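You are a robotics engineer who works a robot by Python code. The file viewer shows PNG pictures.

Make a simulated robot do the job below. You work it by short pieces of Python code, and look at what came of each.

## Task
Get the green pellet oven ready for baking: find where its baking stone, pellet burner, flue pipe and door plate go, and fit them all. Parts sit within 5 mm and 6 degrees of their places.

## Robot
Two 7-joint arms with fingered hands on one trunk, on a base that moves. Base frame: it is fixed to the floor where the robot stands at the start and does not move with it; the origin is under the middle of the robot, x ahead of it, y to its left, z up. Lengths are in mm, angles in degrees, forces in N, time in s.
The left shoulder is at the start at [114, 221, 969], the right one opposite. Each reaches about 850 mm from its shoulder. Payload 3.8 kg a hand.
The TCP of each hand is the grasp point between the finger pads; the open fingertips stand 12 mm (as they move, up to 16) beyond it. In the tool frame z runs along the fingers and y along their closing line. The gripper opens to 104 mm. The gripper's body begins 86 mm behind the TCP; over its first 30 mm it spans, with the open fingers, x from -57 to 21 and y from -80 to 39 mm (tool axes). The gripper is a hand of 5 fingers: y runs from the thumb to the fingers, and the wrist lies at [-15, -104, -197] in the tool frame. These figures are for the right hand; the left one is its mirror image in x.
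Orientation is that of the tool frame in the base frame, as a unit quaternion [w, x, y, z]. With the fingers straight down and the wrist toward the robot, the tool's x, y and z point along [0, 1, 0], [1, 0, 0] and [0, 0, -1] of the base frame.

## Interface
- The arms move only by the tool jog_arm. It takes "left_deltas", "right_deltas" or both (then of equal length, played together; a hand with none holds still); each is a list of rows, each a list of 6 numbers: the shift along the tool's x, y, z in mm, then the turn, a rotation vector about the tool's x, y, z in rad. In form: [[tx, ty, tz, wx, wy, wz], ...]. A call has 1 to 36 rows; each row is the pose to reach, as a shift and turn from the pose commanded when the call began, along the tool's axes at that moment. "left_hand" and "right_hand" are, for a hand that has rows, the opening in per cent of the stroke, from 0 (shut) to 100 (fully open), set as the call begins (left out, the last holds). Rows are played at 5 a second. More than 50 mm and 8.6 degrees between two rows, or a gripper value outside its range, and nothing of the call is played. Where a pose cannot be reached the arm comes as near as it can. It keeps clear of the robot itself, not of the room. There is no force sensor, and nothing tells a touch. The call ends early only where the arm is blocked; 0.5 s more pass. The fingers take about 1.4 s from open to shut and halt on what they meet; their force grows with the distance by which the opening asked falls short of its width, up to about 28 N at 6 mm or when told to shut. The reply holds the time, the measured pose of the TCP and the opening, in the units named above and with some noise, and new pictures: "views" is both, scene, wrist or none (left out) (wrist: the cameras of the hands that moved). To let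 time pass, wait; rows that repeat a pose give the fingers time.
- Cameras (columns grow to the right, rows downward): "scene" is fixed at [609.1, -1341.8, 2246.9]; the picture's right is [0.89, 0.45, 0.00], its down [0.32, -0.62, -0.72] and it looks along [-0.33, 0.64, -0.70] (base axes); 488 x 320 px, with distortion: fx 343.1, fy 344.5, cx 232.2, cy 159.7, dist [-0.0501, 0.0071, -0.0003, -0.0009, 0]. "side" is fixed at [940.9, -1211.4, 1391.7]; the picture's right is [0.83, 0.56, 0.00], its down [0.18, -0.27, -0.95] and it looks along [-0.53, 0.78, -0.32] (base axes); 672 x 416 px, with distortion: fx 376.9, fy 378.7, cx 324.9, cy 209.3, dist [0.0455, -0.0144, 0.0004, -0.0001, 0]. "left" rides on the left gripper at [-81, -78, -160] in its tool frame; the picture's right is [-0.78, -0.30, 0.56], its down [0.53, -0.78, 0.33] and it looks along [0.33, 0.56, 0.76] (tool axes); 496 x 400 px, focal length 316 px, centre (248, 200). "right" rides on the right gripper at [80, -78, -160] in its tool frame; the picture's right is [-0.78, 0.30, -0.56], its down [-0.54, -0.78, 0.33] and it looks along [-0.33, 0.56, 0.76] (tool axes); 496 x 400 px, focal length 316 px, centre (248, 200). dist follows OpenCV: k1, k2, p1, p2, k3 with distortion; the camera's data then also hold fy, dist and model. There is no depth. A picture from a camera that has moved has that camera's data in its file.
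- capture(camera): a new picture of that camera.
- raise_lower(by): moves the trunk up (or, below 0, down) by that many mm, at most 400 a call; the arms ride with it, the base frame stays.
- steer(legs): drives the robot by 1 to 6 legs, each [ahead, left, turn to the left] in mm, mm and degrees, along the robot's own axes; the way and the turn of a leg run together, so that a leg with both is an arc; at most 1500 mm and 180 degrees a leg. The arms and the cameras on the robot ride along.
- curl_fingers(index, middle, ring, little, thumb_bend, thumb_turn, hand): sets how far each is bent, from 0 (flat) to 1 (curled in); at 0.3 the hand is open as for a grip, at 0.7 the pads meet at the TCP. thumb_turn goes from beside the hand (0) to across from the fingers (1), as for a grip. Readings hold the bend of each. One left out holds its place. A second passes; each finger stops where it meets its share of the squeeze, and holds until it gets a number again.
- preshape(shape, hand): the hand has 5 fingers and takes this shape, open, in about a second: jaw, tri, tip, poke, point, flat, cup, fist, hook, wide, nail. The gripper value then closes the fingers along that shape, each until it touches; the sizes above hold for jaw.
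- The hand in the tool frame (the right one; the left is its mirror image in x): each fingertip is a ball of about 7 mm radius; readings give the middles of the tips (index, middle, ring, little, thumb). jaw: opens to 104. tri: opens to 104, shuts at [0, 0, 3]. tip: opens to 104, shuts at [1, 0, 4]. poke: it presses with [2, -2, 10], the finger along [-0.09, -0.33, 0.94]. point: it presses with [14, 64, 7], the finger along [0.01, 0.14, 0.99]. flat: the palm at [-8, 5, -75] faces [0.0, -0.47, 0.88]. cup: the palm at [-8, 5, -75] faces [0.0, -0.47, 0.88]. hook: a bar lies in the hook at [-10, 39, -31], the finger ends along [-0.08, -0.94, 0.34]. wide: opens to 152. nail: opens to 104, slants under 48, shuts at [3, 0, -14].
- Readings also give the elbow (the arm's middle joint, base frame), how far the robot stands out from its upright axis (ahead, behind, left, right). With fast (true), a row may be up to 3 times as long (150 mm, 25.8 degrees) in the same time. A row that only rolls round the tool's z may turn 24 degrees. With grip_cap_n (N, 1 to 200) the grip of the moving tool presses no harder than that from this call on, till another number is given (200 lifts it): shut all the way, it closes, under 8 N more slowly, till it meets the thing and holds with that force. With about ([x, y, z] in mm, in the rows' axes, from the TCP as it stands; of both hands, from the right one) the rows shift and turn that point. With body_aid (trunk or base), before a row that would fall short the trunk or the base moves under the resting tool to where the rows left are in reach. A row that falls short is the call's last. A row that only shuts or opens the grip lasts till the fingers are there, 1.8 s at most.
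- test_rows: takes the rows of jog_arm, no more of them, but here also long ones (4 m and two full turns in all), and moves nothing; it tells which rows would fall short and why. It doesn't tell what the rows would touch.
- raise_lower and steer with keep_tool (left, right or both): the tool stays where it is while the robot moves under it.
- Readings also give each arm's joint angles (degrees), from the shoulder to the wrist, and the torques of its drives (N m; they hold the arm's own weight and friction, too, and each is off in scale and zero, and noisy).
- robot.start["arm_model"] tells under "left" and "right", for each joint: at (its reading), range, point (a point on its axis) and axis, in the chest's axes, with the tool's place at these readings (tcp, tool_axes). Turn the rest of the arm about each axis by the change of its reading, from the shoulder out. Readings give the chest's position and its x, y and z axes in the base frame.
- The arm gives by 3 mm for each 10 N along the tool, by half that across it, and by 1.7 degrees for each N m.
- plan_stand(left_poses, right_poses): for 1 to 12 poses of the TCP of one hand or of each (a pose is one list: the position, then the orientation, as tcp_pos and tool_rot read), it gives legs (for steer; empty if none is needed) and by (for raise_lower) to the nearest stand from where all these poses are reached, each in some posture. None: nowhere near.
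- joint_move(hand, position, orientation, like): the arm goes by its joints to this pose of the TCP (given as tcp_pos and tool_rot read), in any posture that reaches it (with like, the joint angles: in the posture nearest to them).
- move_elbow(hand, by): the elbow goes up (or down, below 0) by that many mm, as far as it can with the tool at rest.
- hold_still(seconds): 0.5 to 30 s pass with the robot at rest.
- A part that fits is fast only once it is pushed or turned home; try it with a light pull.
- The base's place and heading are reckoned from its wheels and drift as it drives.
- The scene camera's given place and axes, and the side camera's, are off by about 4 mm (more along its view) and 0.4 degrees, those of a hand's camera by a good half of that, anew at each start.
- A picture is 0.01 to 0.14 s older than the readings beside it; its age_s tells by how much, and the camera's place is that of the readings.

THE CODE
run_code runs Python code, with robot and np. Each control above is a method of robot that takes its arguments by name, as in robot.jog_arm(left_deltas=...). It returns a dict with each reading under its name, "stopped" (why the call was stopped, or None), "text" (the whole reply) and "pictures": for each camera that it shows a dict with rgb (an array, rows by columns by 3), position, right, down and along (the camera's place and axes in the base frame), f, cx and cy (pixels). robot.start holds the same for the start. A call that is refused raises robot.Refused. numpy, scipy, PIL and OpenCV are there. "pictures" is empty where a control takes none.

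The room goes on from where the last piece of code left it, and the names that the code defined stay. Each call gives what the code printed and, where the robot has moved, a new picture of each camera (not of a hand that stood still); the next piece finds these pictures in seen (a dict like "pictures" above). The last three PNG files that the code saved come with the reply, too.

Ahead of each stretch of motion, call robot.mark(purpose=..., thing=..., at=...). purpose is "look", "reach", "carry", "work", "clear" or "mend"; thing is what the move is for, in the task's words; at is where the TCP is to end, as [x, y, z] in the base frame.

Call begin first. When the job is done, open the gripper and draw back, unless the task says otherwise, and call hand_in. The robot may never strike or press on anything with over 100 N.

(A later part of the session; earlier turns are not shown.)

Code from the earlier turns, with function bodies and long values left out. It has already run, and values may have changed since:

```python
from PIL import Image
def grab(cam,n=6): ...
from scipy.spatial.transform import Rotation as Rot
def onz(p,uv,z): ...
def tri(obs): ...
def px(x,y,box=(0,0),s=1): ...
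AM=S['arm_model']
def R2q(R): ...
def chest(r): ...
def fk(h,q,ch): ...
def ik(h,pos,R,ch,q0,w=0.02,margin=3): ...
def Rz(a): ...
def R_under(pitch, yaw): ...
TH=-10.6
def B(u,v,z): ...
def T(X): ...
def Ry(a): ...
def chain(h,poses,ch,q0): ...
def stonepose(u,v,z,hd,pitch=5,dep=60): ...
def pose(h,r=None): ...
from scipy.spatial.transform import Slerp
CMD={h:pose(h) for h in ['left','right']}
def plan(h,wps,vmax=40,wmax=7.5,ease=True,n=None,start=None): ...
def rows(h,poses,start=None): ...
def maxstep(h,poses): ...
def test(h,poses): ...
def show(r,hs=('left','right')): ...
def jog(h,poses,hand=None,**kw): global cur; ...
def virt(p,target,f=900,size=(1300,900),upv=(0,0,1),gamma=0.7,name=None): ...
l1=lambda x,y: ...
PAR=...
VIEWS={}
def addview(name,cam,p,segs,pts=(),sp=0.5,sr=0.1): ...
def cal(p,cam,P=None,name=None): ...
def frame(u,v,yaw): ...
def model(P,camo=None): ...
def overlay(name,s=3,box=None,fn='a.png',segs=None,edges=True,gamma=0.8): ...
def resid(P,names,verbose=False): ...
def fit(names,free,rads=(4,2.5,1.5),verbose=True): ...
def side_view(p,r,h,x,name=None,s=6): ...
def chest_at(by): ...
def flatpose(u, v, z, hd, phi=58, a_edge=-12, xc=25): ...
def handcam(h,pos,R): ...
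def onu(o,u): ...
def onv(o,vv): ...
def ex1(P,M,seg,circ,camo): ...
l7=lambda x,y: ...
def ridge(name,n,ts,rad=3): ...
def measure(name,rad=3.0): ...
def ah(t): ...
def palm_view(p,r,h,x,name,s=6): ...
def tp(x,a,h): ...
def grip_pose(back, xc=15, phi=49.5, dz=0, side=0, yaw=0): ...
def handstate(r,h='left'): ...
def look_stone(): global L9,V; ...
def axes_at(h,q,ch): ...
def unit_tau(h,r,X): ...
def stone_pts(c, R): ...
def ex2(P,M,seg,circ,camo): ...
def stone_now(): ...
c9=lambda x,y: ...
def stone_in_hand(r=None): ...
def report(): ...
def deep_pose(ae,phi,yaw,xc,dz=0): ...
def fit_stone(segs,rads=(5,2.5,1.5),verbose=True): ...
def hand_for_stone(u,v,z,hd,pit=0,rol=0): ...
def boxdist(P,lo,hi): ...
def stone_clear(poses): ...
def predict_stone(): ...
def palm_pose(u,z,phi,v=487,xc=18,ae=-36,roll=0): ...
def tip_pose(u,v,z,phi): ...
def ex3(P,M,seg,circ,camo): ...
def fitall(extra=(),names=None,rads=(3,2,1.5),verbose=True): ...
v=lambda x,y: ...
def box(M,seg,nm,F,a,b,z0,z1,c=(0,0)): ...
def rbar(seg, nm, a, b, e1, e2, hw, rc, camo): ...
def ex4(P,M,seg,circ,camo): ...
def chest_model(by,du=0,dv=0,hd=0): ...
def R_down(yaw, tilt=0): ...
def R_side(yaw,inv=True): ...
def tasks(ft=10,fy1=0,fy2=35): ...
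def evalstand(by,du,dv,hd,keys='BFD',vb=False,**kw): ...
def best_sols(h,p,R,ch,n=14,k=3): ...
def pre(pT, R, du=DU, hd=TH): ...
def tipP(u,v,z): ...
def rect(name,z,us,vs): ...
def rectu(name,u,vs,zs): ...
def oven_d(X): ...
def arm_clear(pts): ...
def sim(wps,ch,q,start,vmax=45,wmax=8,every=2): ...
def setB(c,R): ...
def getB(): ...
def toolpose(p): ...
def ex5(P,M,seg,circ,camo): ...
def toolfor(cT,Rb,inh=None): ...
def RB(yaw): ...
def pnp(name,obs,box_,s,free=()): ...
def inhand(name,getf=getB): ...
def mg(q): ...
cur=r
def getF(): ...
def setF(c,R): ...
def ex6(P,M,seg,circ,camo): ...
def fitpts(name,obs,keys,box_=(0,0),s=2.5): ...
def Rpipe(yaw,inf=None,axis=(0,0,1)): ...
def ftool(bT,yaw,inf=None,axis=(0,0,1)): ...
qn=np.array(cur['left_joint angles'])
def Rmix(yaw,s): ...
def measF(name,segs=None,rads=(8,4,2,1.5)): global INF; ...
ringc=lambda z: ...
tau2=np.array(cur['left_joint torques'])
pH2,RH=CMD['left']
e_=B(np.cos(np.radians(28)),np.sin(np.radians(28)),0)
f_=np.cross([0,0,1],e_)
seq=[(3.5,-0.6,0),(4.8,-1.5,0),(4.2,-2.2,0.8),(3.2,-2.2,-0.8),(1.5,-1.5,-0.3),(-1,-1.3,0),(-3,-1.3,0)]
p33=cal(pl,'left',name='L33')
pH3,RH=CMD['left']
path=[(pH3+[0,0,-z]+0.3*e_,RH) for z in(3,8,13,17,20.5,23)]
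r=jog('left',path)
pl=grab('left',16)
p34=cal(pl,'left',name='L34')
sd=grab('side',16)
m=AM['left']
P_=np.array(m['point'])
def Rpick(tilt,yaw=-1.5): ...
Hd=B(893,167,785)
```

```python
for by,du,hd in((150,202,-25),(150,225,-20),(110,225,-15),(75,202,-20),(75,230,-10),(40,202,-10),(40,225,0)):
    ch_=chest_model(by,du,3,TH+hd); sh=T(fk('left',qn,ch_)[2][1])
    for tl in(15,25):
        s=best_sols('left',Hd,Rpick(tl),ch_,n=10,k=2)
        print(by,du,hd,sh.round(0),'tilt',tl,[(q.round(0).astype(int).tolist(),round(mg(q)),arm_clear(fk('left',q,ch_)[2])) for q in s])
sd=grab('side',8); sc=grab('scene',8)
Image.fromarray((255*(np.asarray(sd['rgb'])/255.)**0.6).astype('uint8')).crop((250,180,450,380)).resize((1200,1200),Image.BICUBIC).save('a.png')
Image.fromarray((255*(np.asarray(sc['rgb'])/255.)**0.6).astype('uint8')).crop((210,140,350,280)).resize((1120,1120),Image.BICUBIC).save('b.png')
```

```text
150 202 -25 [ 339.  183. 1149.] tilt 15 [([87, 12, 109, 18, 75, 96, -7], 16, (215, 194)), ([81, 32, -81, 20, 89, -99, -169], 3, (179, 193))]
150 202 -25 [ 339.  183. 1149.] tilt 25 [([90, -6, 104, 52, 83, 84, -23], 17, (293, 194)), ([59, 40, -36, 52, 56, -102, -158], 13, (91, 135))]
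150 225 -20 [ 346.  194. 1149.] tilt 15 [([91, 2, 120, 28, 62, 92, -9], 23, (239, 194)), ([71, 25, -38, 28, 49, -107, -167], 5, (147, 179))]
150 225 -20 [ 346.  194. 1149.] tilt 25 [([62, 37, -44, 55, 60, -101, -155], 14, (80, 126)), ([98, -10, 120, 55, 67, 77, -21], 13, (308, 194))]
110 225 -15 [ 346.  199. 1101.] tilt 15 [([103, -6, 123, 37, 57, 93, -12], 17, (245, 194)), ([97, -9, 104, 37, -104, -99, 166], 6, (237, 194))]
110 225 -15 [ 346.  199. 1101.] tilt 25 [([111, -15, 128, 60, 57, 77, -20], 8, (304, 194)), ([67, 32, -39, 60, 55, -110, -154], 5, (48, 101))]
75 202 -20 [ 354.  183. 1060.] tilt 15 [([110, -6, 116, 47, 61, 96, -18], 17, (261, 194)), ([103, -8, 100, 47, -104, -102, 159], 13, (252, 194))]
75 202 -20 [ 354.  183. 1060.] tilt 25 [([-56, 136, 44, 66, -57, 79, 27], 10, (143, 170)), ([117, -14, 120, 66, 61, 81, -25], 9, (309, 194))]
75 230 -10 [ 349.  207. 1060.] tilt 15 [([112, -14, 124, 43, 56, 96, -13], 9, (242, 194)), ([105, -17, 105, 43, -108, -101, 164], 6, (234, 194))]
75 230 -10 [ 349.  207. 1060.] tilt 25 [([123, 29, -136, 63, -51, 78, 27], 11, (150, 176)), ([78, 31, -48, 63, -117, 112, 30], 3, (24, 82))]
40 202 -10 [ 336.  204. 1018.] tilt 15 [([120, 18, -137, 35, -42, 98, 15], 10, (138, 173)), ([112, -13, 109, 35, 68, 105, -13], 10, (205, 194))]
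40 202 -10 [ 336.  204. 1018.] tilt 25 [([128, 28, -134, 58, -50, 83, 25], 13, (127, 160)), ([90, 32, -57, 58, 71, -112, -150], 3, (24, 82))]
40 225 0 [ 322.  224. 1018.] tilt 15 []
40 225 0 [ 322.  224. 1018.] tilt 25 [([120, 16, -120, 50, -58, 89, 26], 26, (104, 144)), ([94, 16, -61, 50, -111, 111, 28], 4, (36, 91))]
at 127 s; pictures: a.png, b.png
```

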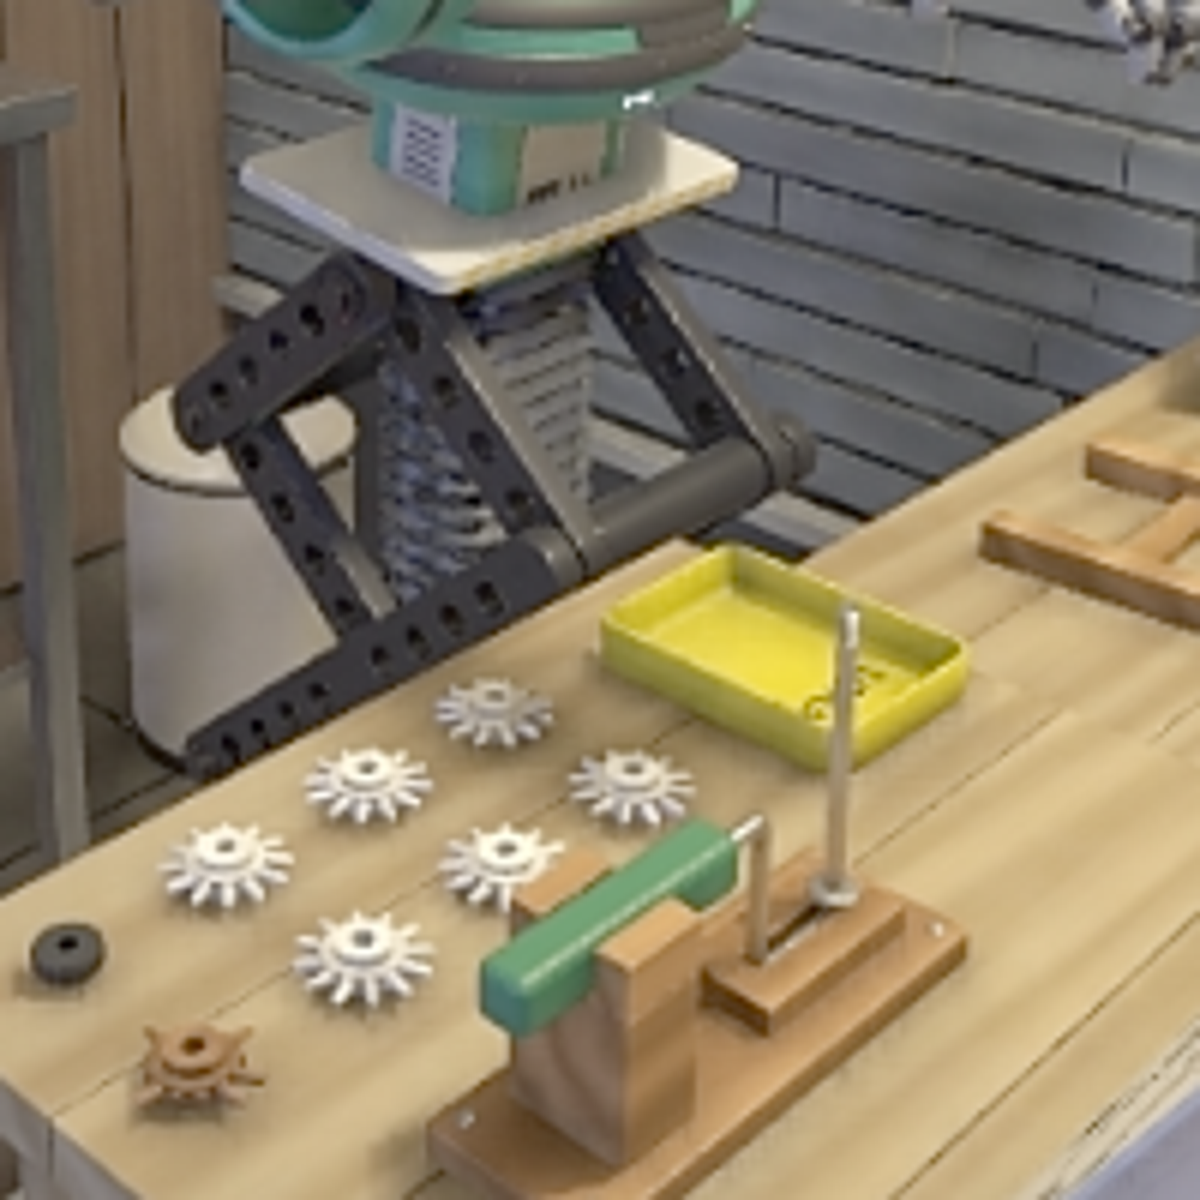

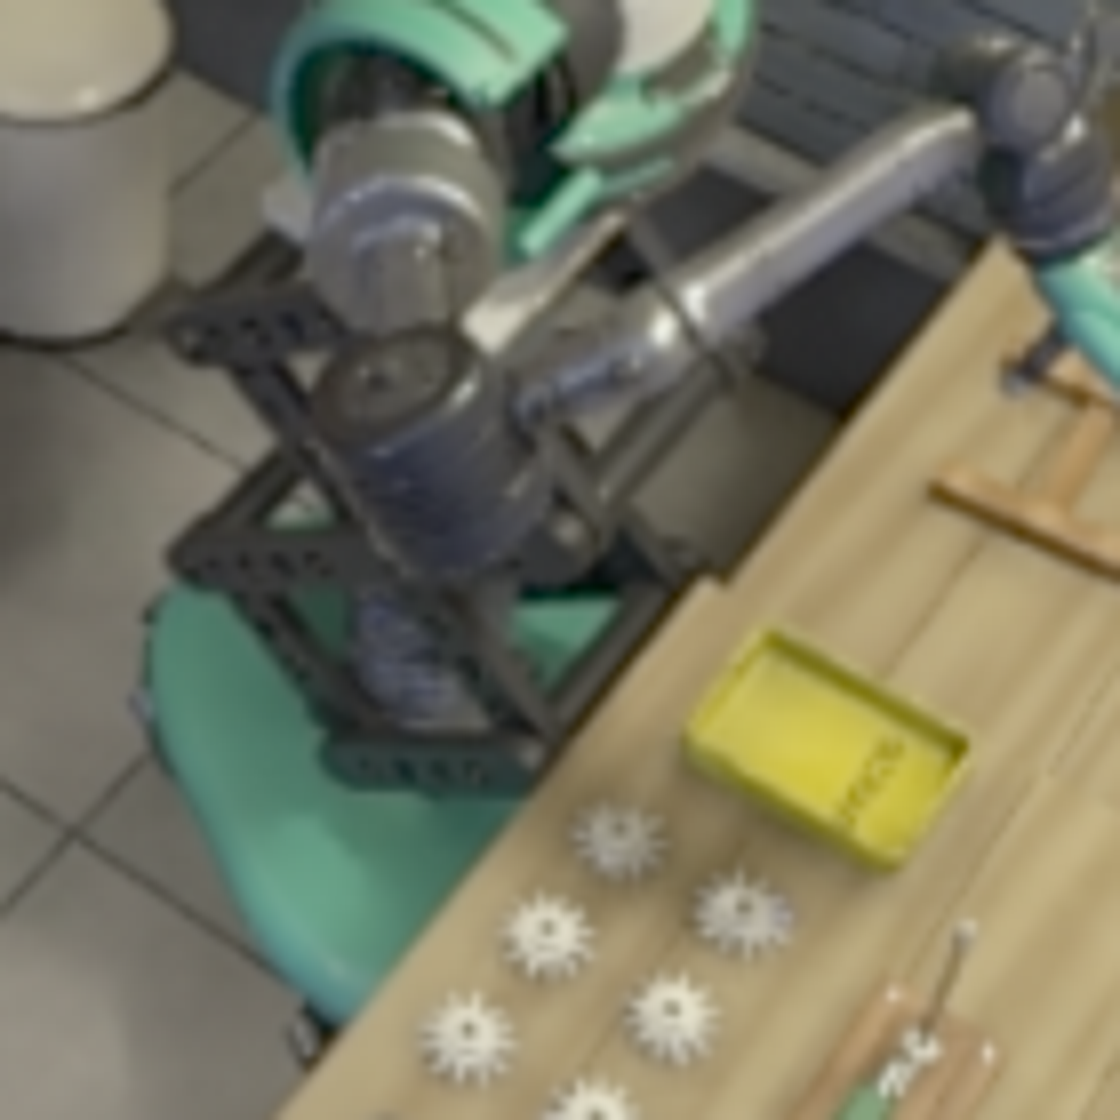

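```python
ps=cal(sd,'side'); pc=cal(sc,'scene')
for a_,b_ in(((548,560),(568,530)),((795,455),(745,360)),((445,280),(485,335))):
    X_,e=tri([(ps,px(*a_,(250,180),6)),(pc,px(*b_,(210,140),8))]); print(T(X_).round(0),e.round(1))
hc=VIEWS['L17']['p']; p17=cal(hc,'left',name='L17')
print('side table corner',T(onz(p17,px(1110,335,(0,0),2.5),787)).round(0),'own table corner',T(onz(p17,px(1128,407,(0,0),2.5),740)).round(0))
p16=cal(VIEWS['L16']['p'],'left',name='L16')
for xy in((950,665),(978,745),(860,420),(1155,490),(1175,560)): print(xy,T(onz(p16,px(*xy,(0,0),2.5),0)).round(0),T(onz(p16,px(*xy,(0,0),2.5),150)).round(0))
print(tri([(p16,px(688,432,(0,0),2.5)),(p17,px(1110,335,(0,0),2.5))]))
ps_=robot.plan_stand(left_poses=[list(map(float,Hd))+list(map(float,R2q(Rpick(20))))]); print(ps_['text'])
```

```text
[ 334. -110.  734.] [ 0.3 -0.1 -0.4  0.2]
[356. 104. 737.] [-0.1  0.   0.2 -0.1]
[ 259. -124.  897.] [ 0.2 -0.1 -0.3  0.1]
side table corner [ 444. -142.  787.] own table corner [ 447. -132.  740.]
(950, 665) [ 500. -172.    0.] [ 475. -137.  150.]
(978, 745) [501. -67.   0.] [476. -46. 150.]
(860, 420) [ 503. -574.    0.] [ 477. -485.  150.]
(1155, 490) [ 197. -306.    0.] [ 213. -253.  150.]
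(1175, 560) [ 214. -215.    0.] [ 227. -174.  150.]
(array([ 415.8, -214.3,  801.8]), array([-0. , -0.2,  0. ,  0.1]))
legs: [[0.0, 75.0, 0.0], [0.0, 0.0, -30.0]]
by: -200.0
at 127 s; pictures: scene, side
```

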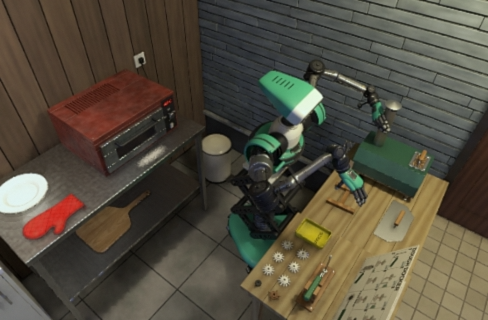

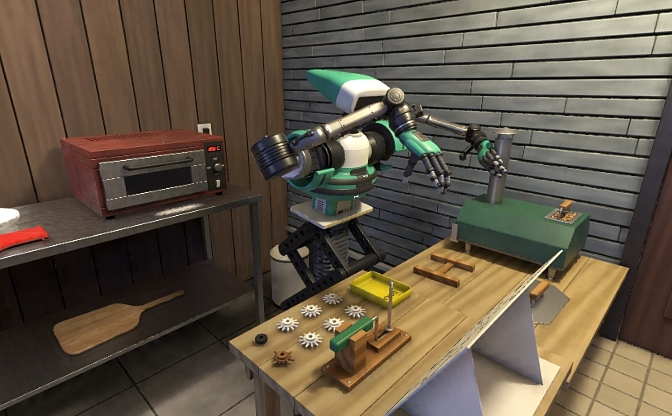

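```python
TL=18; ST0=(202.2,2.8,0.); ST1=(218,3,-22.)
def ride(ps_,a,b):   # pose after the base goes from stand a to stand b
    p,R=ps_; D_=Rz(b[2]-a[2]); return B(b[0],b[1],0)+D_@(p-B(a[0],a[1],0)),D_@R
def chst(st):
    c,C=chest(cur); return ride((c,C),STc,st)
STc=ST0
def armT(pts): return 'elb %s wr %s'%(T(pts[3]).round(0),T(pts[5]).round(0))
def flue_d(X):
    u,v,z=T(X); return np.hypot(max(np.hypot(u-609,v-486)-(43 if z>1170 else 30),0),max(z-1218,0))
HP=np.array([[-6,66,3],[43,64,-19],[0,-66,2],[0,-80,-100],[57,30,-90],[-21,30,-90],[-81,-78,-160],[15,-104,-197]],float)
def sim2(wps,ch,q,start,vmax=42,wmax=8,every=2):
    path=plan('left',wps,vmax=vmax,wmax=wmax,start=start); o=chain('left',path,ch,q)
    for i,((q_,e,p),(pt,R)) in enumerate(zip(o,path)):
        if i%every==0 or i==len(o)-1:
            pts=[pt+R@h for h in HP]+[p[3]+(p[5]-p[3])*t for t in np.linspace(0,1,8)]
            print(T(pt).round(0),q_.round(0),round(e,1),armT(p),'flue',round(min(map(flue_d,pts))),'oven',round(min(map(oven_d,pts))))
    return o[-1][0],path
pF,RF=CMD['left']; qn=np.array(cur['left_joint angles'])
Rpre=ride((Hd,Rpick(TL)),ST1,ST0)[1]
sl=Slerp([0,1],Rot.from_matrix([RF,Rpre])); print(np.degrees(Rot.from_matrix(RF.T@Rpre).magnitude()))
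hd_=B(np.cos(np.radians(6)),np.sin(np.radians(6)),0)
wA=[(pF-hd_*70+[0,0,10],RF),(B(552,390,1068),sl(0.12).as_matrix()),(B(620,315,1050),sl(0.4).as_matrix()),(B(705,310,1015),sl(0.7).as_matrix())]
qA,pathA=sim2(wA,chst(ST0),qn,CMD['left'])
sB=ride(pathA[-1],ST0,ST1); print(T(sB[0]))
Rp_=Rpick(TL)
wB=[(Hd-Rp_[:,2]*90,Rp_),(Hd,Rp_)]
qB,pathB=sim2(wB,chst(ST1),qA,sB)
```

```text
83.97846209431067
[ 602.  491. 1057.] [ 62. 128. -68. 112.  -5.  47.  20.] 0.0 elb [ 128.  467. 1250.] wr [ 431.  573. 1176.] flue 30 oven 91
[ 548.  483. 1065.] [ 66. 139. -72. 119.  -4.  51.  17.] 0.0 elb [  85.  436. 1261.] wr [ 379.  565. 1186.] flue 57 oven 111
[ 550.  401. 1068.] [ 61. 142. -63. 131.  -6.  46.  24.] 0.0 elb [  87.  420. 1288.] wr [ 398.  488. 1207.] flue 29 oven 122
[ 581.  341. 1062.] [ 45. 138. -42. 132. -11.  44.  33.] 0.0 elb [ 147.  433. 1322.] wr [ 463.  431. 1228.] flue 54 oven 131
[ 629.  313. 1047.] [ 19. 135. -18. 121. -14.  48.  38.] 0.0 elb [ 241.  435. 1348.] wr [ 549.  395. 1239.] flue 69 oven 141
[ 676.  307. 1028.] [ -5. 140.  -0. 105. -14.  57.  35.] 0.0 elb [ 331.  409. 1357.] wr [ 636.  373. 1238.] flue 41 oven 127
[ 705.  310. 1015.] [-17. 144.   6.  94. -15.  64.  32.] 0.0 elb [ 380.  390. 1350.] wr [ 686.  364. 1231.] flue 40 oven 116
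[ 799.3   99.5 1015. ]
[ 805.  108. 1005.] [-20. 144.   6.  92. -15.  65.  30.] 0.0 elb [ 535.  292. 1344.] wr [ 810.  160. 1223.] flue 204 oven 265
[830. 142. 954.] [-32. 144.   9.  82. -21.  70.  24.] 0.0 elb [ 571.  276. 1311.] wr [ 851.  168. 1175.] flue 194 oven 212
[857. 165. 891.] [-50. 144.  18.  67. -31.  77.  20.] 0.0 elb [ 610.  257. 1252.] wr [ 892.  159. 1112.] flue 189 oven 171
[881. 170. 824.] [-63. 144.  26.  59. -36.  75.  17.] 12.9 elb [ 627.  247. 1201.] wr [ 905.  158. 1050.] flue 197 oven 151
[893. 167. 785.] [-63. 144.  22.  62. -34.  68.  17.] 37.5 elb [ 626.  248. 1200.] wr [ 891.  164. 1024.] flue 195 oven 131
at 127 s; pictures: none, as the robot has not moved
```

```python
Rlev=lambda yw,s: Rmix(yw,s)
for var in (0,1):
    if var==0: wA=[(pF-hd_*70+[0,0,10],RF),(B(556,390,1062),Rlev(3,0.85)),(B(635,310,1045),Rlev(0,0.7)),(B(745,290,1025),Rlev(0,0.7))]
    else: wA=[(pF-hd_*70+[0,0,10],RF),(B(556,390,1058),Rlev(3,0.7)),(B(640,300,1030),Rlev(0,0.5)),(B(760,280,1010),Rlev(0,0.6))]
    qA,pathA=sim2(wA,chst(ST0),qn,CMD['left'],every=3)
    sB=ride(pathA[-1],ST0,ST1); print(T(sB[0]))
    qB,pathB=sim2(wB,chst(ST1),qA,sB,every=3)
```

```text
[ 601.  491. 1057.] [ 62. 128. -68. 112.  -5.  47.  20.] 0.0 elb [ 127.  467. 1250.] wr [ 430.  573. 1176.] flue 30 oven 92
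[ 549.  446. 1064.] [ 69. 141. -74. 126.  -3.  47.  15.] 0.0 elb [  73.  429. 1254.] wr [ 375.  532. 1175.] flue 38 oven 115
[ 597.  334. 1053.] [ 70. 131. -72. 140.  -3.  26.  14.] 0.0 elb [ 104.  459. 1237.] wr [ 420.  431. 1149.] flue 57 oven 114
[ 700.  291. 1033.] [ 49. 107. -51. 129. -13.  12.  24.] 0.1 elb [ 225.  507. 1207.] wr [ 522.  393. 1123.] flue 86 oven 92
[ 745.  290. 1025.] [ 25.  98. -27. 120. -30.  13.  39.] 0.1 elb [ 268.  512. 1182.] wr [ 567.  391. 1115.] flue 74 oven 84
[ 828.9   66.  1025. ]
[ 828.   72. 1025.] [ 24.  99. -25. 119. -31.  16.  40.] 0.0 elb [ 468.  450. 1188.] wr [ 706.  232. 1122.] flue 83 oven 190
[ 826.  113. 1010.] [  5. 105.  -4. 108. -35.  42.  42.] 0.0 elb [ 481.  437. 1220.] wr [ 751.  257. 1164.] flue 70 oven 176
[834. 144. 970.] [-21. 120.  12.  93. -30.  59.  31.] 0.0 elb [ 529.  383. 1265.] wr [ 811.  243. 1169.] flue 93 oven 179
[851. 163. 913.] [-42. 136.  18.  76. -30.  71.  22.] 0.0 elb [ 588.  301. 1265.] wr [ 870.  195. 1133.] flue 150 oven 179
[877. 168. 833.] [-63. 144.  27.  58. -37.  77.  18.] 7.1 elb [ 627.  246. 1202.] wr [ 908.  155. 1056.] flue 197 oven 155
[893. 167. 785.] [-63. 144.  22.  62. -34.  68.  17.] 37.5 elb [ 626.  248. 1200.] wr [ 891.  164. 1024.] flue 195 oven 131
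[ 600.  491. 1058.] [ 62. 129. -68. 112.  -5.  47.  20.] 0.0 elb [ 126.  466. 1250.] wr [ 429.  573. 1176.] flue 30 oven 92
[ 549.  437. 1062.] [ 72. 141. -77. 128.  -2.  45.  12.] 0.0 elb [  66.  428. 1244.] wr [ 371.  525. 1164.] flue 34 oven 112
[ 605.  323. 1040.] [ 78. 128. -84. 141.  -2.  22.   4.] 1.0 elb [ 106.  470. 1203.] wr [ 420.  422. 1116.] flue 68 oven 109
[ 711.  280. 1016.] [ 63. 100. -68. 128. -13.   8.  15.] 0.1 elb [ 236.  513. 1171.] wr [ 527.  383. 1092.] flue 97 oven 67
[ 760.  280. 1010.] [ 58.  90. -60. 118. -44.  11.  46.] 0.1 elb [ 280.  513. 1142.] wr [ 578.  382. 1090.] flue 79 oven 64
[ 839.    51.1 1010. ]
[ 838.   58. 1010.] [ 58.  91. -59. 118. -46.  15.  47.] 0.0 elb [ 479.  448. 1145.] wr [ 712.  221. 1097.] flue 90 oven 185
[834. 102. 999.] [ 62.  89. -54. 108. -54.  45.  52.] 0.0 elb [ 484.  445. 1145.] wr [ 751.  252. 1142.] flue 77 oven 166
[838. 137. 968.] [ 69.  78. -54.  95. -66.  74.  50.] 0.0 elb [ 524.  418. 1122.] wr [ 803.  248. 1159.] flue 73 oven 168
[849. 159. 923.] [ 76.  65. -61.  80. -80.  96.  43.] 0.0 elb [ 572.  368. 1105.] wr [ 858.  210. 1140.] flue 93 oven 174
[867. 168. 866.] [ 81.  49. -71.  61. -93. 106.  31.] 0.0 elb [ 610.  299. 1094.] wr [ 905.  152. 1085.] flue 157 oven 164
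[893. 167. 785.] [ 78.  38. -73.  39. -96.  98.  20.] 0.0 elb [ 622.  244. 1069.] wr [ 931.  151. 1005.] flue 213 oven 131
at 127 s; pictures: none, as the robot has not moved
```

```python
sl2=Slerp([0,1],Rot.from_matrix([Rlev(-8,0.5),Rp_]))
for hov in((795,178,955),):
    wA=[(pF-hd_*70+[0,0,10],RF),(B(558,390,1056),Rlev(2,0.7)),(B(645,292,1022),Rlev(-5,0.45)),(B(750,215,990),sl2(0.1).as_matrix()),(B(*hov),sl2(0.8).as_matrix())]
    qA,pathA=sim2(wA,chst(ST0),qn,CMD['left'],every=2)
    q=qA
    for s in np.linspace(0.2,1,5):
        st=tuple(np.array(ST0)*(1-s)+np.array(ST1)*s); q,e=ik('left',*pathA[-1],chst(st),q,w=0.05); pts=fk('left',q,chst(st))[2]; print('steer',q.round(0),round(e,1),armT(pts),round(flue_d(pts[3])))
    qB,pathB=sim2([(Hd-Rp_[:,2]*70,Rp_),(Hd,Rp_)],chst(ST1),q,pathA[-1],every=2)
rt_=robot.test_rows(left_deltas=rows('left',pathA)); print(len(pathA),rt_['text'][:200])
```

```text
[ 600.  491. 1058.] [ 62. 129. -68. 112.  -5.  47.  20.] 0.0 elb [ 126.  466. 1251.] wr [ 429.  573. 1176.] flue 30 oven 92
[ 548.  479. 1064.] [ 68. 139. -74. 119.  -3.  51.  15.] 0.0 elb [  81.  436. 1254.] wr [ 375.  563. 1178.] flue 57 oven 113
[ 559.  387. 1056.] [ 76. 140. -81. 136.  -2.  39.   8.] 0.0 elb [  63.  432. 1229.] wr [ 377.  483. 1145.] flue 30 oven 104
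[ 607.  324. 1036.] [ 79. 126. -86. 138.  -2.  27.   2.] 0.0 elb [ 112.  475. 1197.] wr [ 427.  435. 1109.] flue 66 oven 104
[ 673.  269. 1013.] [ 77. 106. -83. 132.  -7.  17.   3.] 0.0 elb [ 205.  510. 1169.] wr [ 501.  392. 1085.] flue 99 oven 60
[743. 220. 993.] [ 77.  85. -79. 119. -46.  19.  41.] 0.1 elb [ 303.  510. 1133.] wr [ 588.  352. 1085.] flue 97 oven 72
[764. 203. 981.] [ 84.  75. -81. 109. -59.  36.  51.] 0.0 elb [ 352.  496. 1128.] wr [ 640.  337. 1109.] flue 85 oven 89
[779. 191. 970.] [ 90.  64. -83.  98. -63.  54.  52.] 0.0 elb [ 403.  472. 1131.] wr [ 692.  314. 1135.] flue 82 oven 116
[789. 183. 961.] [ 96.  53. -85.  86. -66.  70.  49.] 0.0 elb [ 450.  437. 1142.] wr [ 740.  282. 1155.] flue 91 oven 148
[794. 179. 956.] [100.  42. -89.  74. -68.  85.  43.] 0.0 elb [ 488.  393. 1155.] wr [ 781.  243. 1170.] flue 109 oven 178
[795. 178. 955.] [102.  35. -91.  67. -69.  92.  40.] 0.0 elb [ 505.  366. 1162.] wr [ 800.  219. 1175.] flue 124 oven 181
steer [102.  44. -91.  74. -69.  91.  43.] 0.0 elb [ 513.  381. 1162.] wr [ 800.  219. 1175.] 112
steer [102.  53. -91.  81. -69.  91.  45.] 0.0 elb [ 520.  392. 1161.] wr [ 800.  219. 1175.] 99
steer [102.  61. -91.  87. -70.  90.  47.] 0.0 elb [ 526.  401. 1159.] wr [ 800.  219. 1175.] 89
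steer [103.  69. -91.  92. -70.  90.  48.] 0.0 elb [ 530.  408. 1157.] wr [ 800.  219. 1175.] 81
steer [103.  78. -91.  97. -70.  90.  49.] 0.0 elb [ 533.  412. 1155.] wr [ 800.  219. 1175.] 76
[805. 176. 945.] [102.  75. -92.  93. -71.  91.  47.] 0.0 elb [ 545.  402. 1154.] wr [ 814.  212. 1166.] flue 76 oven 179
[848. 170. 893.] [ 98.  60. -96.  74. -74.  94.  38.] 0.0 elb [ 593.  343. 1145.] wr [ 875.  176. 1115.] flue 114 oven 169
[882. 167. 826.] [ 92.  45. -99.  51. -77.  94.  26.] 0.0 elb [ 623.  275. 1118.] wr [ 920.  151. 1046.] flue 182 oven 154
[893. 167. 785.] [ 87.  38. -99.  39. -76.  91.  20.] 0.0 elb [ 628.  243. 1095.] wr [ 931.  151. 1005.] flue 214 oven 131
21 every row is in reach
left fingertips at the last pose, as now bent (base frame): [[784.0, 33.0, 933.0], [792.0, 13.0, 941.0], [760.0, -4.0, 938.0], [753.0, -13.0, 960.0], [842.0, 34.0, 961.0]]
at 127 s; pictures: scene, side
```

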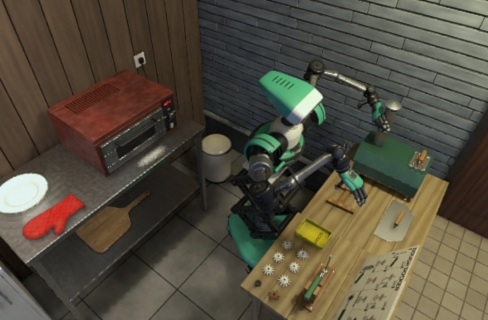

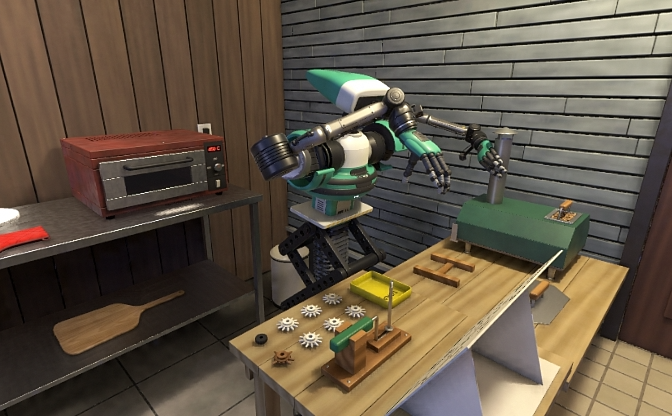

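```python
ST1=(214,-62,-23.)
q=qA
for s in np.linspace(0.2,1,5):
    st=tuple(np.array(ST0)*(1-s)+np.array(ST1)*s); q,e=ik('left',*pathA[-1],chst(st),q,w=0.05); pts=fk('left',q,chst(st))[2]; print('steer',q.round(0),round(e,1),armT(pts),round(flue_d(pts[3])))
qB,pathB=sim2([(Hd-Rp_[:,2]*70,Rp_),(Hd,Rp_)],chst(ST1),q,pathA[-1],every=2)
for st in((20,0,10.),(60,0,0.),(60,-40,0.),(100,-62,0.),(20,-62,0.)):
    for z in(945,867):
        out=[]
        for q0_ in([49,108,-76,131,-30,-13,-65],[-30,40,0,100,-30,20,-100],[90,100,-110,120,-60,20,20]):
            q,e=ik('left',B(484,486,z),R_under(TL,TH),chst(st),q0_,w=0.02); pts=fk('left',q,chst(st))[2]; out.append((q.round(0).astype(int).tolist(),round(e),T(pts[3]).round(0).astype(int).tolist()))
        print(st,z,out)
```

```text
steer [102.  46. -91.  74. -69.  92.  41.] 0.0 elb [ 509.  373. 1162.] wr [ 800.  219. 1175.] 121
steer [102.  56. -91.  80. -70.  92.  42.] 0.0 elb [ 511.  377. 1160.] wr [ 800.  219. 1175.] 117
steer [102.  66. -91.  86. -70.  92.  42.] 0.0 elb [ 511.  376. 1158.] wr [ 800.  219. 1175.] 117
steer [103.  76. -91.  90. -70.  93.  42.] 0.0 elb [ 509.  372. 1155.] wr [ 800.  219. 1175.] 121
steer [103.  85. -91.  94. -71.  94.  40.] 0.0 elb [ 505.  365. 1152.] wr [ 800.  219. 1175.] 129
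[805. 176. 945.] [102.  82. -92.  90. -72.  94.  39.] 0.0 elb [ 518.  356. 1152.] wr [ 814.  212. 1166.] flue 128 oven 179
[848. 170. 893.] [ 98.  67. -96.  72. -76.  96.  30.] 0.0 elb [ 573.  303. 1145.] wr [ 875.  176. 1115.] flue 156 oven 169
[882. 167. 826.] [ 91.  52. -99.  51. -78.  94.  19.] 0.0 elb [ 611.  239. 1120.] wr [ 920.  151. 1046.] flue 217 oven 154
[893. 167. 785.] [ 86.  45. -99.  38. -77.  91.  13.] 0.0 elb [ 620.  206. 1097.] wr [ 931.  151. 1005.] flue 250 oven 131
(20, 0, 10.0) 945 [([54, 95, -77, 116, -48, -17, -48], 0, [-16, 513, 1151]), ([-41, 76, 26, 116, -8, -10, -99], 0, [-46, 501, 1089]), ([80, 95, -102, 116, -44, -15, -53], 0, [-22, 512, 1141])]
(20, 0, 10.0) 867 [([45, 86, -78, 107, -66, -23, -34], 0, [13, 514, 1113]), ([-18, 65, 0, 107, -22, -6, -97], 0, [-44, 479, 1022]), ([83, 86, -117, 107, -66, -25, -31], 0, [20, 516, 1122])]
(60, 0, 0.0) 945 [([53, 116, -91, 125, -73, -28, -19], 0, [35, 493, 1219]), ([-63, 48, 49, 125, 50, -6, -166], 0, [-52, 452, 1072]), ([81, 119, -111, 125, -72, -17, -28], 0, [-6, 488, 1171])]
(60, 0, 0.0) 867 [([42, 103, -91, 115, -75, -40, -19], 0, [87, 509, 1180]), ([-51, 47, 32, 115, -28, 1, -97], 0, [-40, 442, 1029]), ([85, 107, -126, 115, -80, -29, -23], 0, [42, 504, 1146])]
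(60, -40, 0.0) 945 [([44, 116, -85, 118, -84, -31, -4], 0, [51, 453, 1233]), ([-63, 50, 52, 118, -68, 7, -46], 0, [-48, 416, 1074]), ([85, 119, -112, 118, -97, -13, -3], 0, [-10, 446, 1164])]
(60, -40, 0.0) 867 [([39, 104, -88, 109, -84, -39, -8], 0, [88, 469, 1184]), ([-50, 48, 35, 109, -29, 7, -95], 0, [-34, 406, 1029]), ([85, 108, -125, 109, -93, -27, -8], 0, [40, 464, 1147])]
(100, -62, 0.0) 945 [([34, 121, -85, 118, -91, -40, 5], 0, [95, 421, 1262]), ([-63, 41, 55, 118, -51, 15, -66], 0, [-38, 368, 1065]), ([72, 123, -107, 118, -110, -22, 12], 0, [22, 416, 1200])]
(100, -62, 0.0) 867 [([34, 108, -90, 108, -90, -45, -1], 0, [123, 444, 1201]), ([-53, 42, 40, 108, -31, 15, -95], 0, [-22, 365, 1029]), ([80, 113, -123, 108, -104, -31, 2], 0, [59, 436, 1160])]
(20, -62, 0.0) 945 [([42, 111, -78, 110, -86, -26, 1], 0, [31, 440, 1214]), ([-63, 60, 51, 110, -41, 4, -67], 0, [-44, 421, 1089]), ([84, 112, -109, 110, -99, -13, 3], 0, [-13, 438, 1158])]
(20, -62, 0.0) 867 [([39, 99, -83, 101, -87, -33, -3], 0, [62, 449, 1165]), ([-42, 55, 29, 101, -28, 7, -93], 0, [-35, 403, 1026]), ([83, 101, -121, 101, -93, -26, -2], 0, [35, 448, 1140])]
at 127 s; pictures: none, as the robot has not moved
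```

```python
pRet=pF-hd_*70+[0,0,10]
robot.mark(purpose='clear',thing='flue pipe',at=list(map(float,pRet)))
path=[(pF+[0,0,3.5],RF),(pF+[0,0,4.8]-hd_*0.5,RF),(pF+[0,0,5]-hd_*4,RF),(pF+[0,0,6]-hd_*20,RF),(pF+[0,0,8]-hd_*45,RF),(pF+[0,0,9.5]-hd_*63,RF),(pRet,RF)]
r=jog('left',path,hand=100); print(r['left_fingertips'])
pl=grab('left',16); addview('L35','left',pl,[('Fr',0.03,0.5),('Fl',0.03,0.4),('Fn',0.15,0.85,2)])
overlay('L35',s=2.5,fn='a.png',edges=False,segs=['Fl','Fr','Fn','otr','otn','otl','osnr'],gamma=0.7)
sd=grab('side',16); addview('S35','side',sd,[])
overlay('S35',s=10,box=(465,110,545,215),fn='c.png',edges=False,segs=['Fl','Fr','Fc'])
```

```text
t 128.9 stopped None
left T [ 551.8  485.6 1063.4] err [ 1.7  1.  -1.2] [-0.   0.1  0.1] open 98.5 q [67.6, 138.1, -73.2, 118.4, -4.6, 50.9, 18.1] tau [-1.76, 7.61, 7.5, -2.52, 1.12, 0.09, 0.06] elbT [  86.3  437.6 1254.4]
[[-7.2, 57.4, 3.4], [11.3, 58.8, 4.5], [27.1, 59.8, 0.7], [42.9, 57.7, -18.2], [0.2, -60.0, 2.0]]
at 129 s; pictures: scene, left, side, a.png, c.png
```

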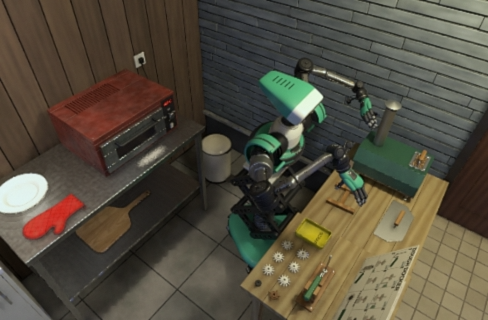

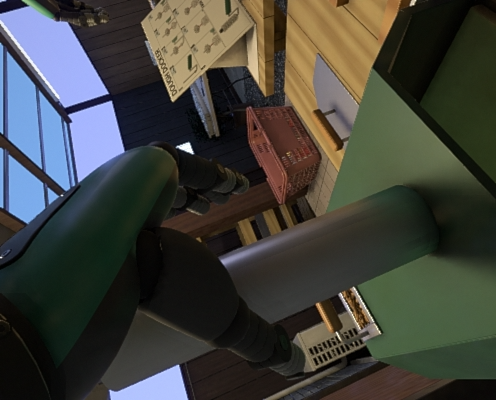

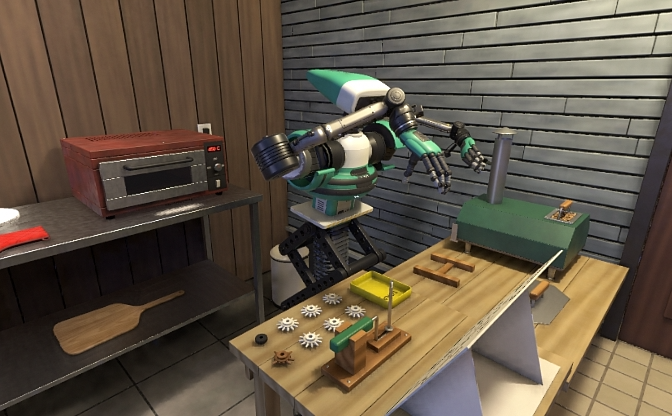

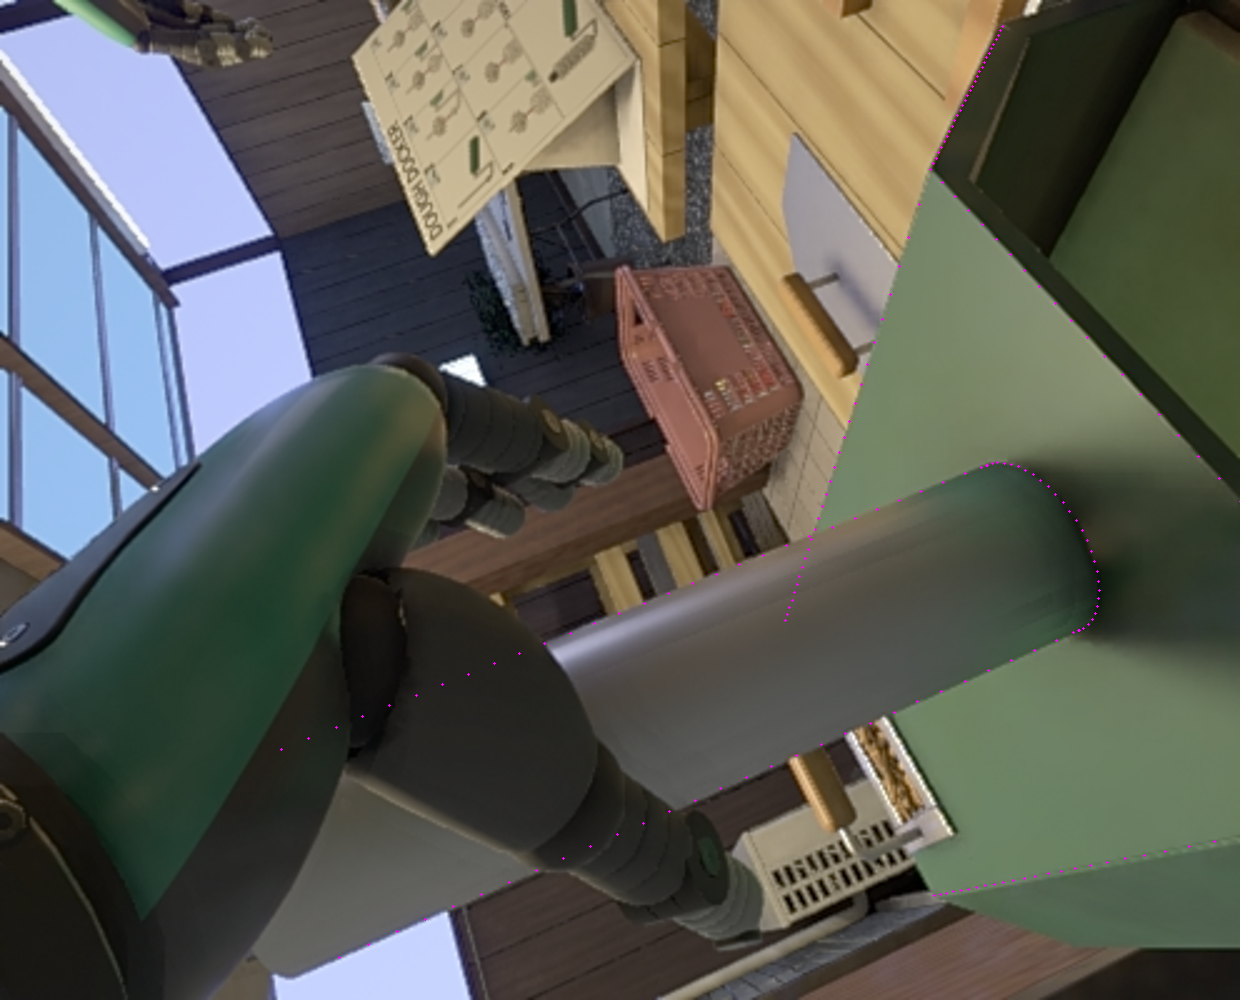

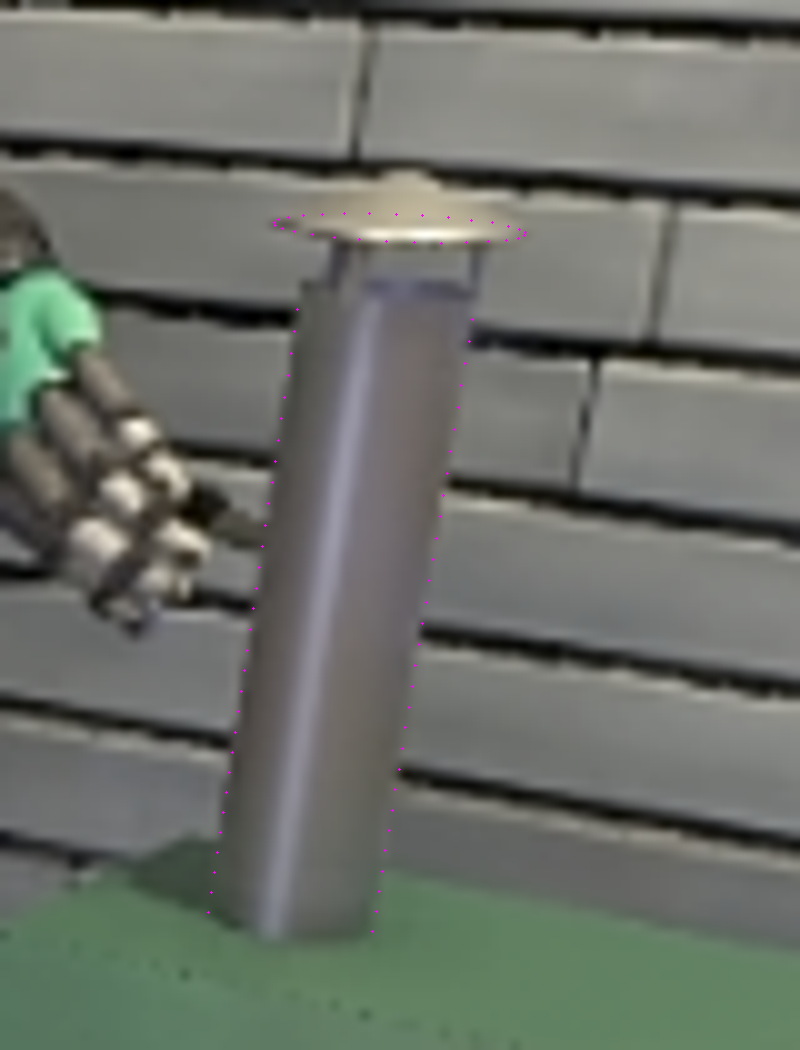

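```python
wA=[(B(553,390,1056),Rlev(2,0.7)),(B(645,290,1022),Rlev(-5,0.45)),(B(750,215,990),sl2(0.1).as_matrix()),(B(795,178,955),sl2(0.8).as_matrix())]
qA,pathA=sim2(wA,chest(cur),np.array(cur['left_joint angles']),CMD['left'],every=3)
rt_=robot.test_rows(left_deltas=rows('left',pathA)); print(len(pathA),rt_['text'][:60])
if 'every row' in rt_['text']:
    robot.mark(purpose='reach',thing='door plate',at=list(map(float,Hd)))
    r=jog('left',pathA,hand=50)
    pl=grab('left',16); addview('L36','left',pl,[])
    DS=['db','dt','dl','dr','dsl','dsr','dh1','dh2']
    overlay('L36',s=2.5,fn='a.png',edges=False,segs=DS,gamma=0.7)
```

```text
[ 548.  469. 1064.] [ 69. 139. -74. 122.  -4.  50.  17.] 0.0 elb [  77.  433. 1251.] wr [ 375.  553. 1178.] flue 51 oven 118
[ 563.  366. 1051.] [ 78. 139. -83. 138.  -3.  36.   7.] 0.0 elb [  64.  436. 1218.] wr [ 381.  466. 1136.] flue 40 oven 103
[ 651.  285. 1020.] [ 82. 112. -89. 135.  -3.  19.  -1.] 0.0 elb [ 172.  503. 1169.] wr [ 475.  405. 1086.] flue 92 oven 70
[749. 216. 991.] [ 79.  83. -80. 117. -48.  21.  43.] 0.0 elb [ 311.  508. 1130.] wr [ 596.  349. 1086.] flue 96 oven 74
[774. 196. 974.] [ 89.  69. -82. 103. -62.  47.  52.] 0.0 elb [ 383.  483. 1129.] wr [ 672.  324. 1125.] flue 82 oven 104
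[789. 183. 960.] [ 96.  52. -86.  86. -66.  71.  48.] 0.0 elb [ 452.  435. 1142.] wr [ 742.  280. 1156.] flue 91 oven 150
[795. 178. 955.] [101.  37. -91.  69. -68.  90.  41.] 0.0 elb [ 500.  374. 1160.] wr [ 794.  227. 1173.] flue 119 oven 182
[795. 178. 955.] [102.  35. -92.  67. -69.  92.  40.] 0.0 elb [ 505.  366. 1163.] wr [ 800.  219. 1175.] flue 124 oven 181
20 every row is in reach
left fingertips at the last pose, as n
t 133.2 stopped None
left T [794.5 178.7 955.6] err [-0.5  0.7  0.6] [-0.1 -0.3 -0.1] open 51.7 q [94.8, 35.4, -79.1, 67.9, -77.3, 96.5, 41.6] tau [19.11, 1.09, 7.29, 0.62, 0.44, -0.08, 0.02] elbT [ 503.8  365.2 1139.2]
at 133 s; pictures: scene, left, side, a.png
```

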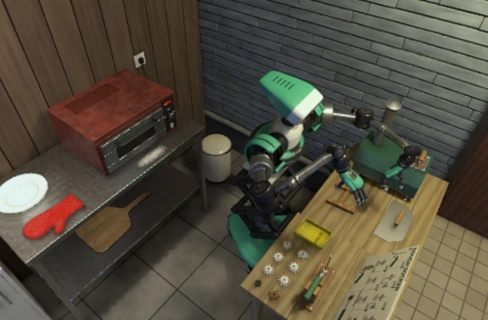

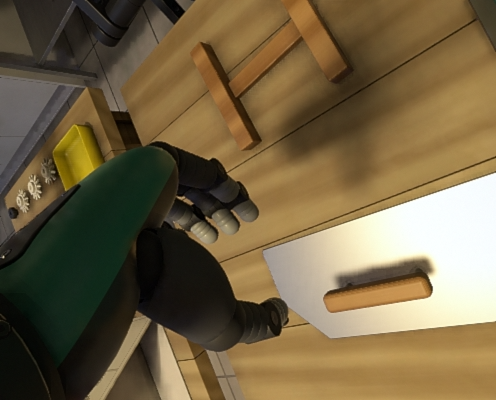

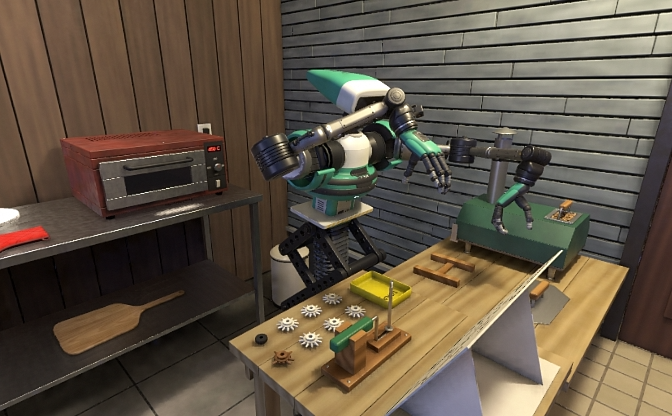

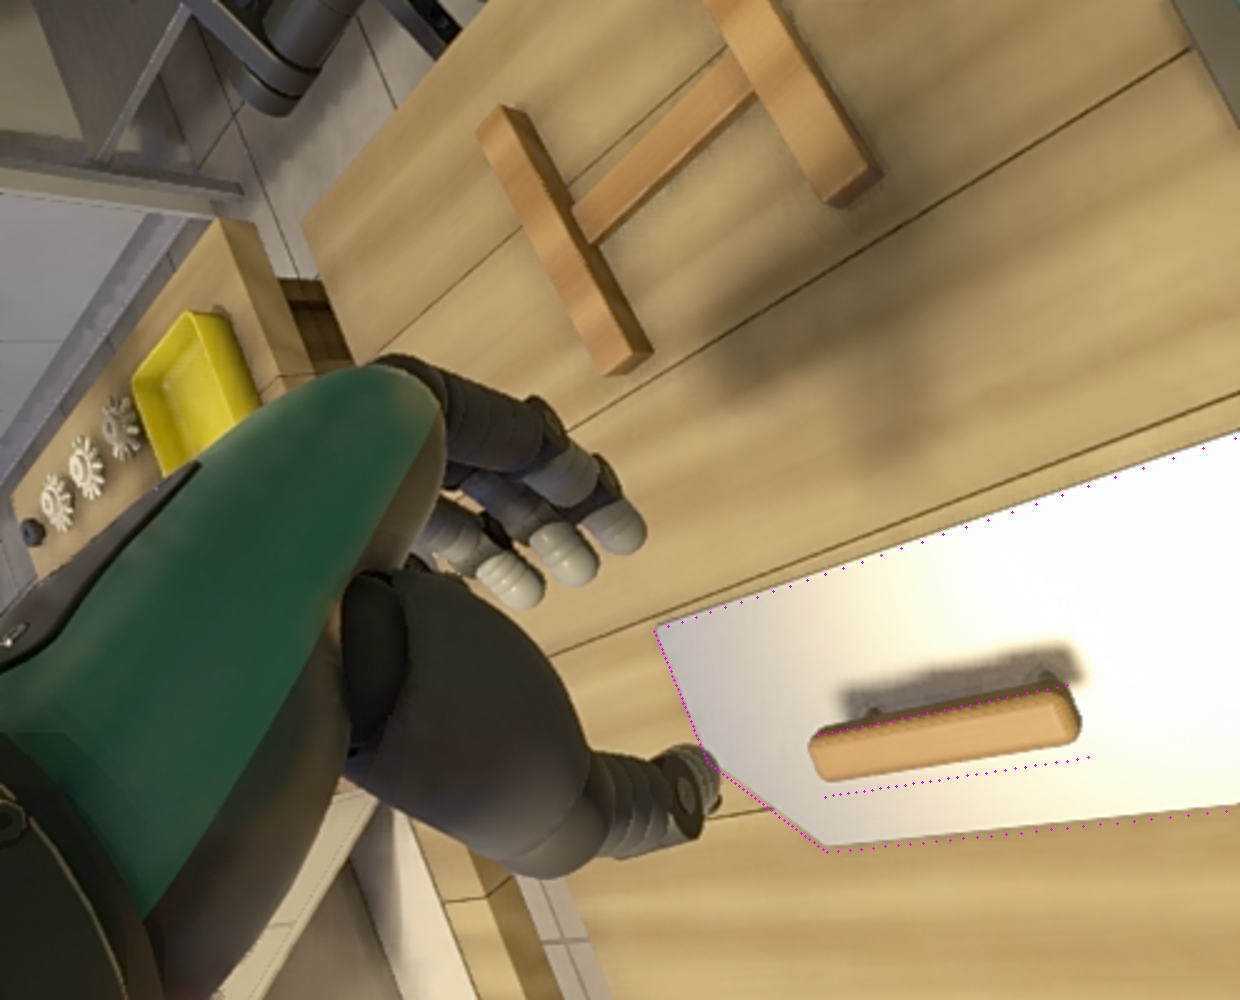

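```python
r=robot.steer(legs=[[24.6,-61.5,-23.0]],keep_tool='left'); cur=r
print(r['stopped'],T([*r['robot x, y, heading'][:2],0]),r['robot x, y, heading'][2]-TH)
show(r,('left',)); CMD['left']=pose('left'); CMD['right']=pose('right')
pl=grab('left',16); addview('L37','left',pl,[])
overlay('L37',s=2.5,fn='a.png',edges=False,segs=DS,gamma=0.7)
```

```text
stopped in leg 1: the robot was blocked (the scanner: something stands in the base's way); the commanded pose is now the measured one [207.4 -15.7   0. ] -7.000000000000002
t 136.5 stopped stopped in leg 1: the robot was blocked (the scanner: something stands in the base's way); the commanded pose is now the measured one
left T [797.3 175.9 955.6] err [ 2.3 -2.1  0.6] [-0.2 -0.2 -0.4] open 51.7 q [93.0, 50.7, -77.4, 78.5, -76.2, 96.5, 43.5] tau [16.64, 0.78, 7.8, 0.32, 0.54, 0.02, -0.02] elbT [ 514.9  378.2 1136.4]
at 137 s; pictures: scene, right, side, a.png
```

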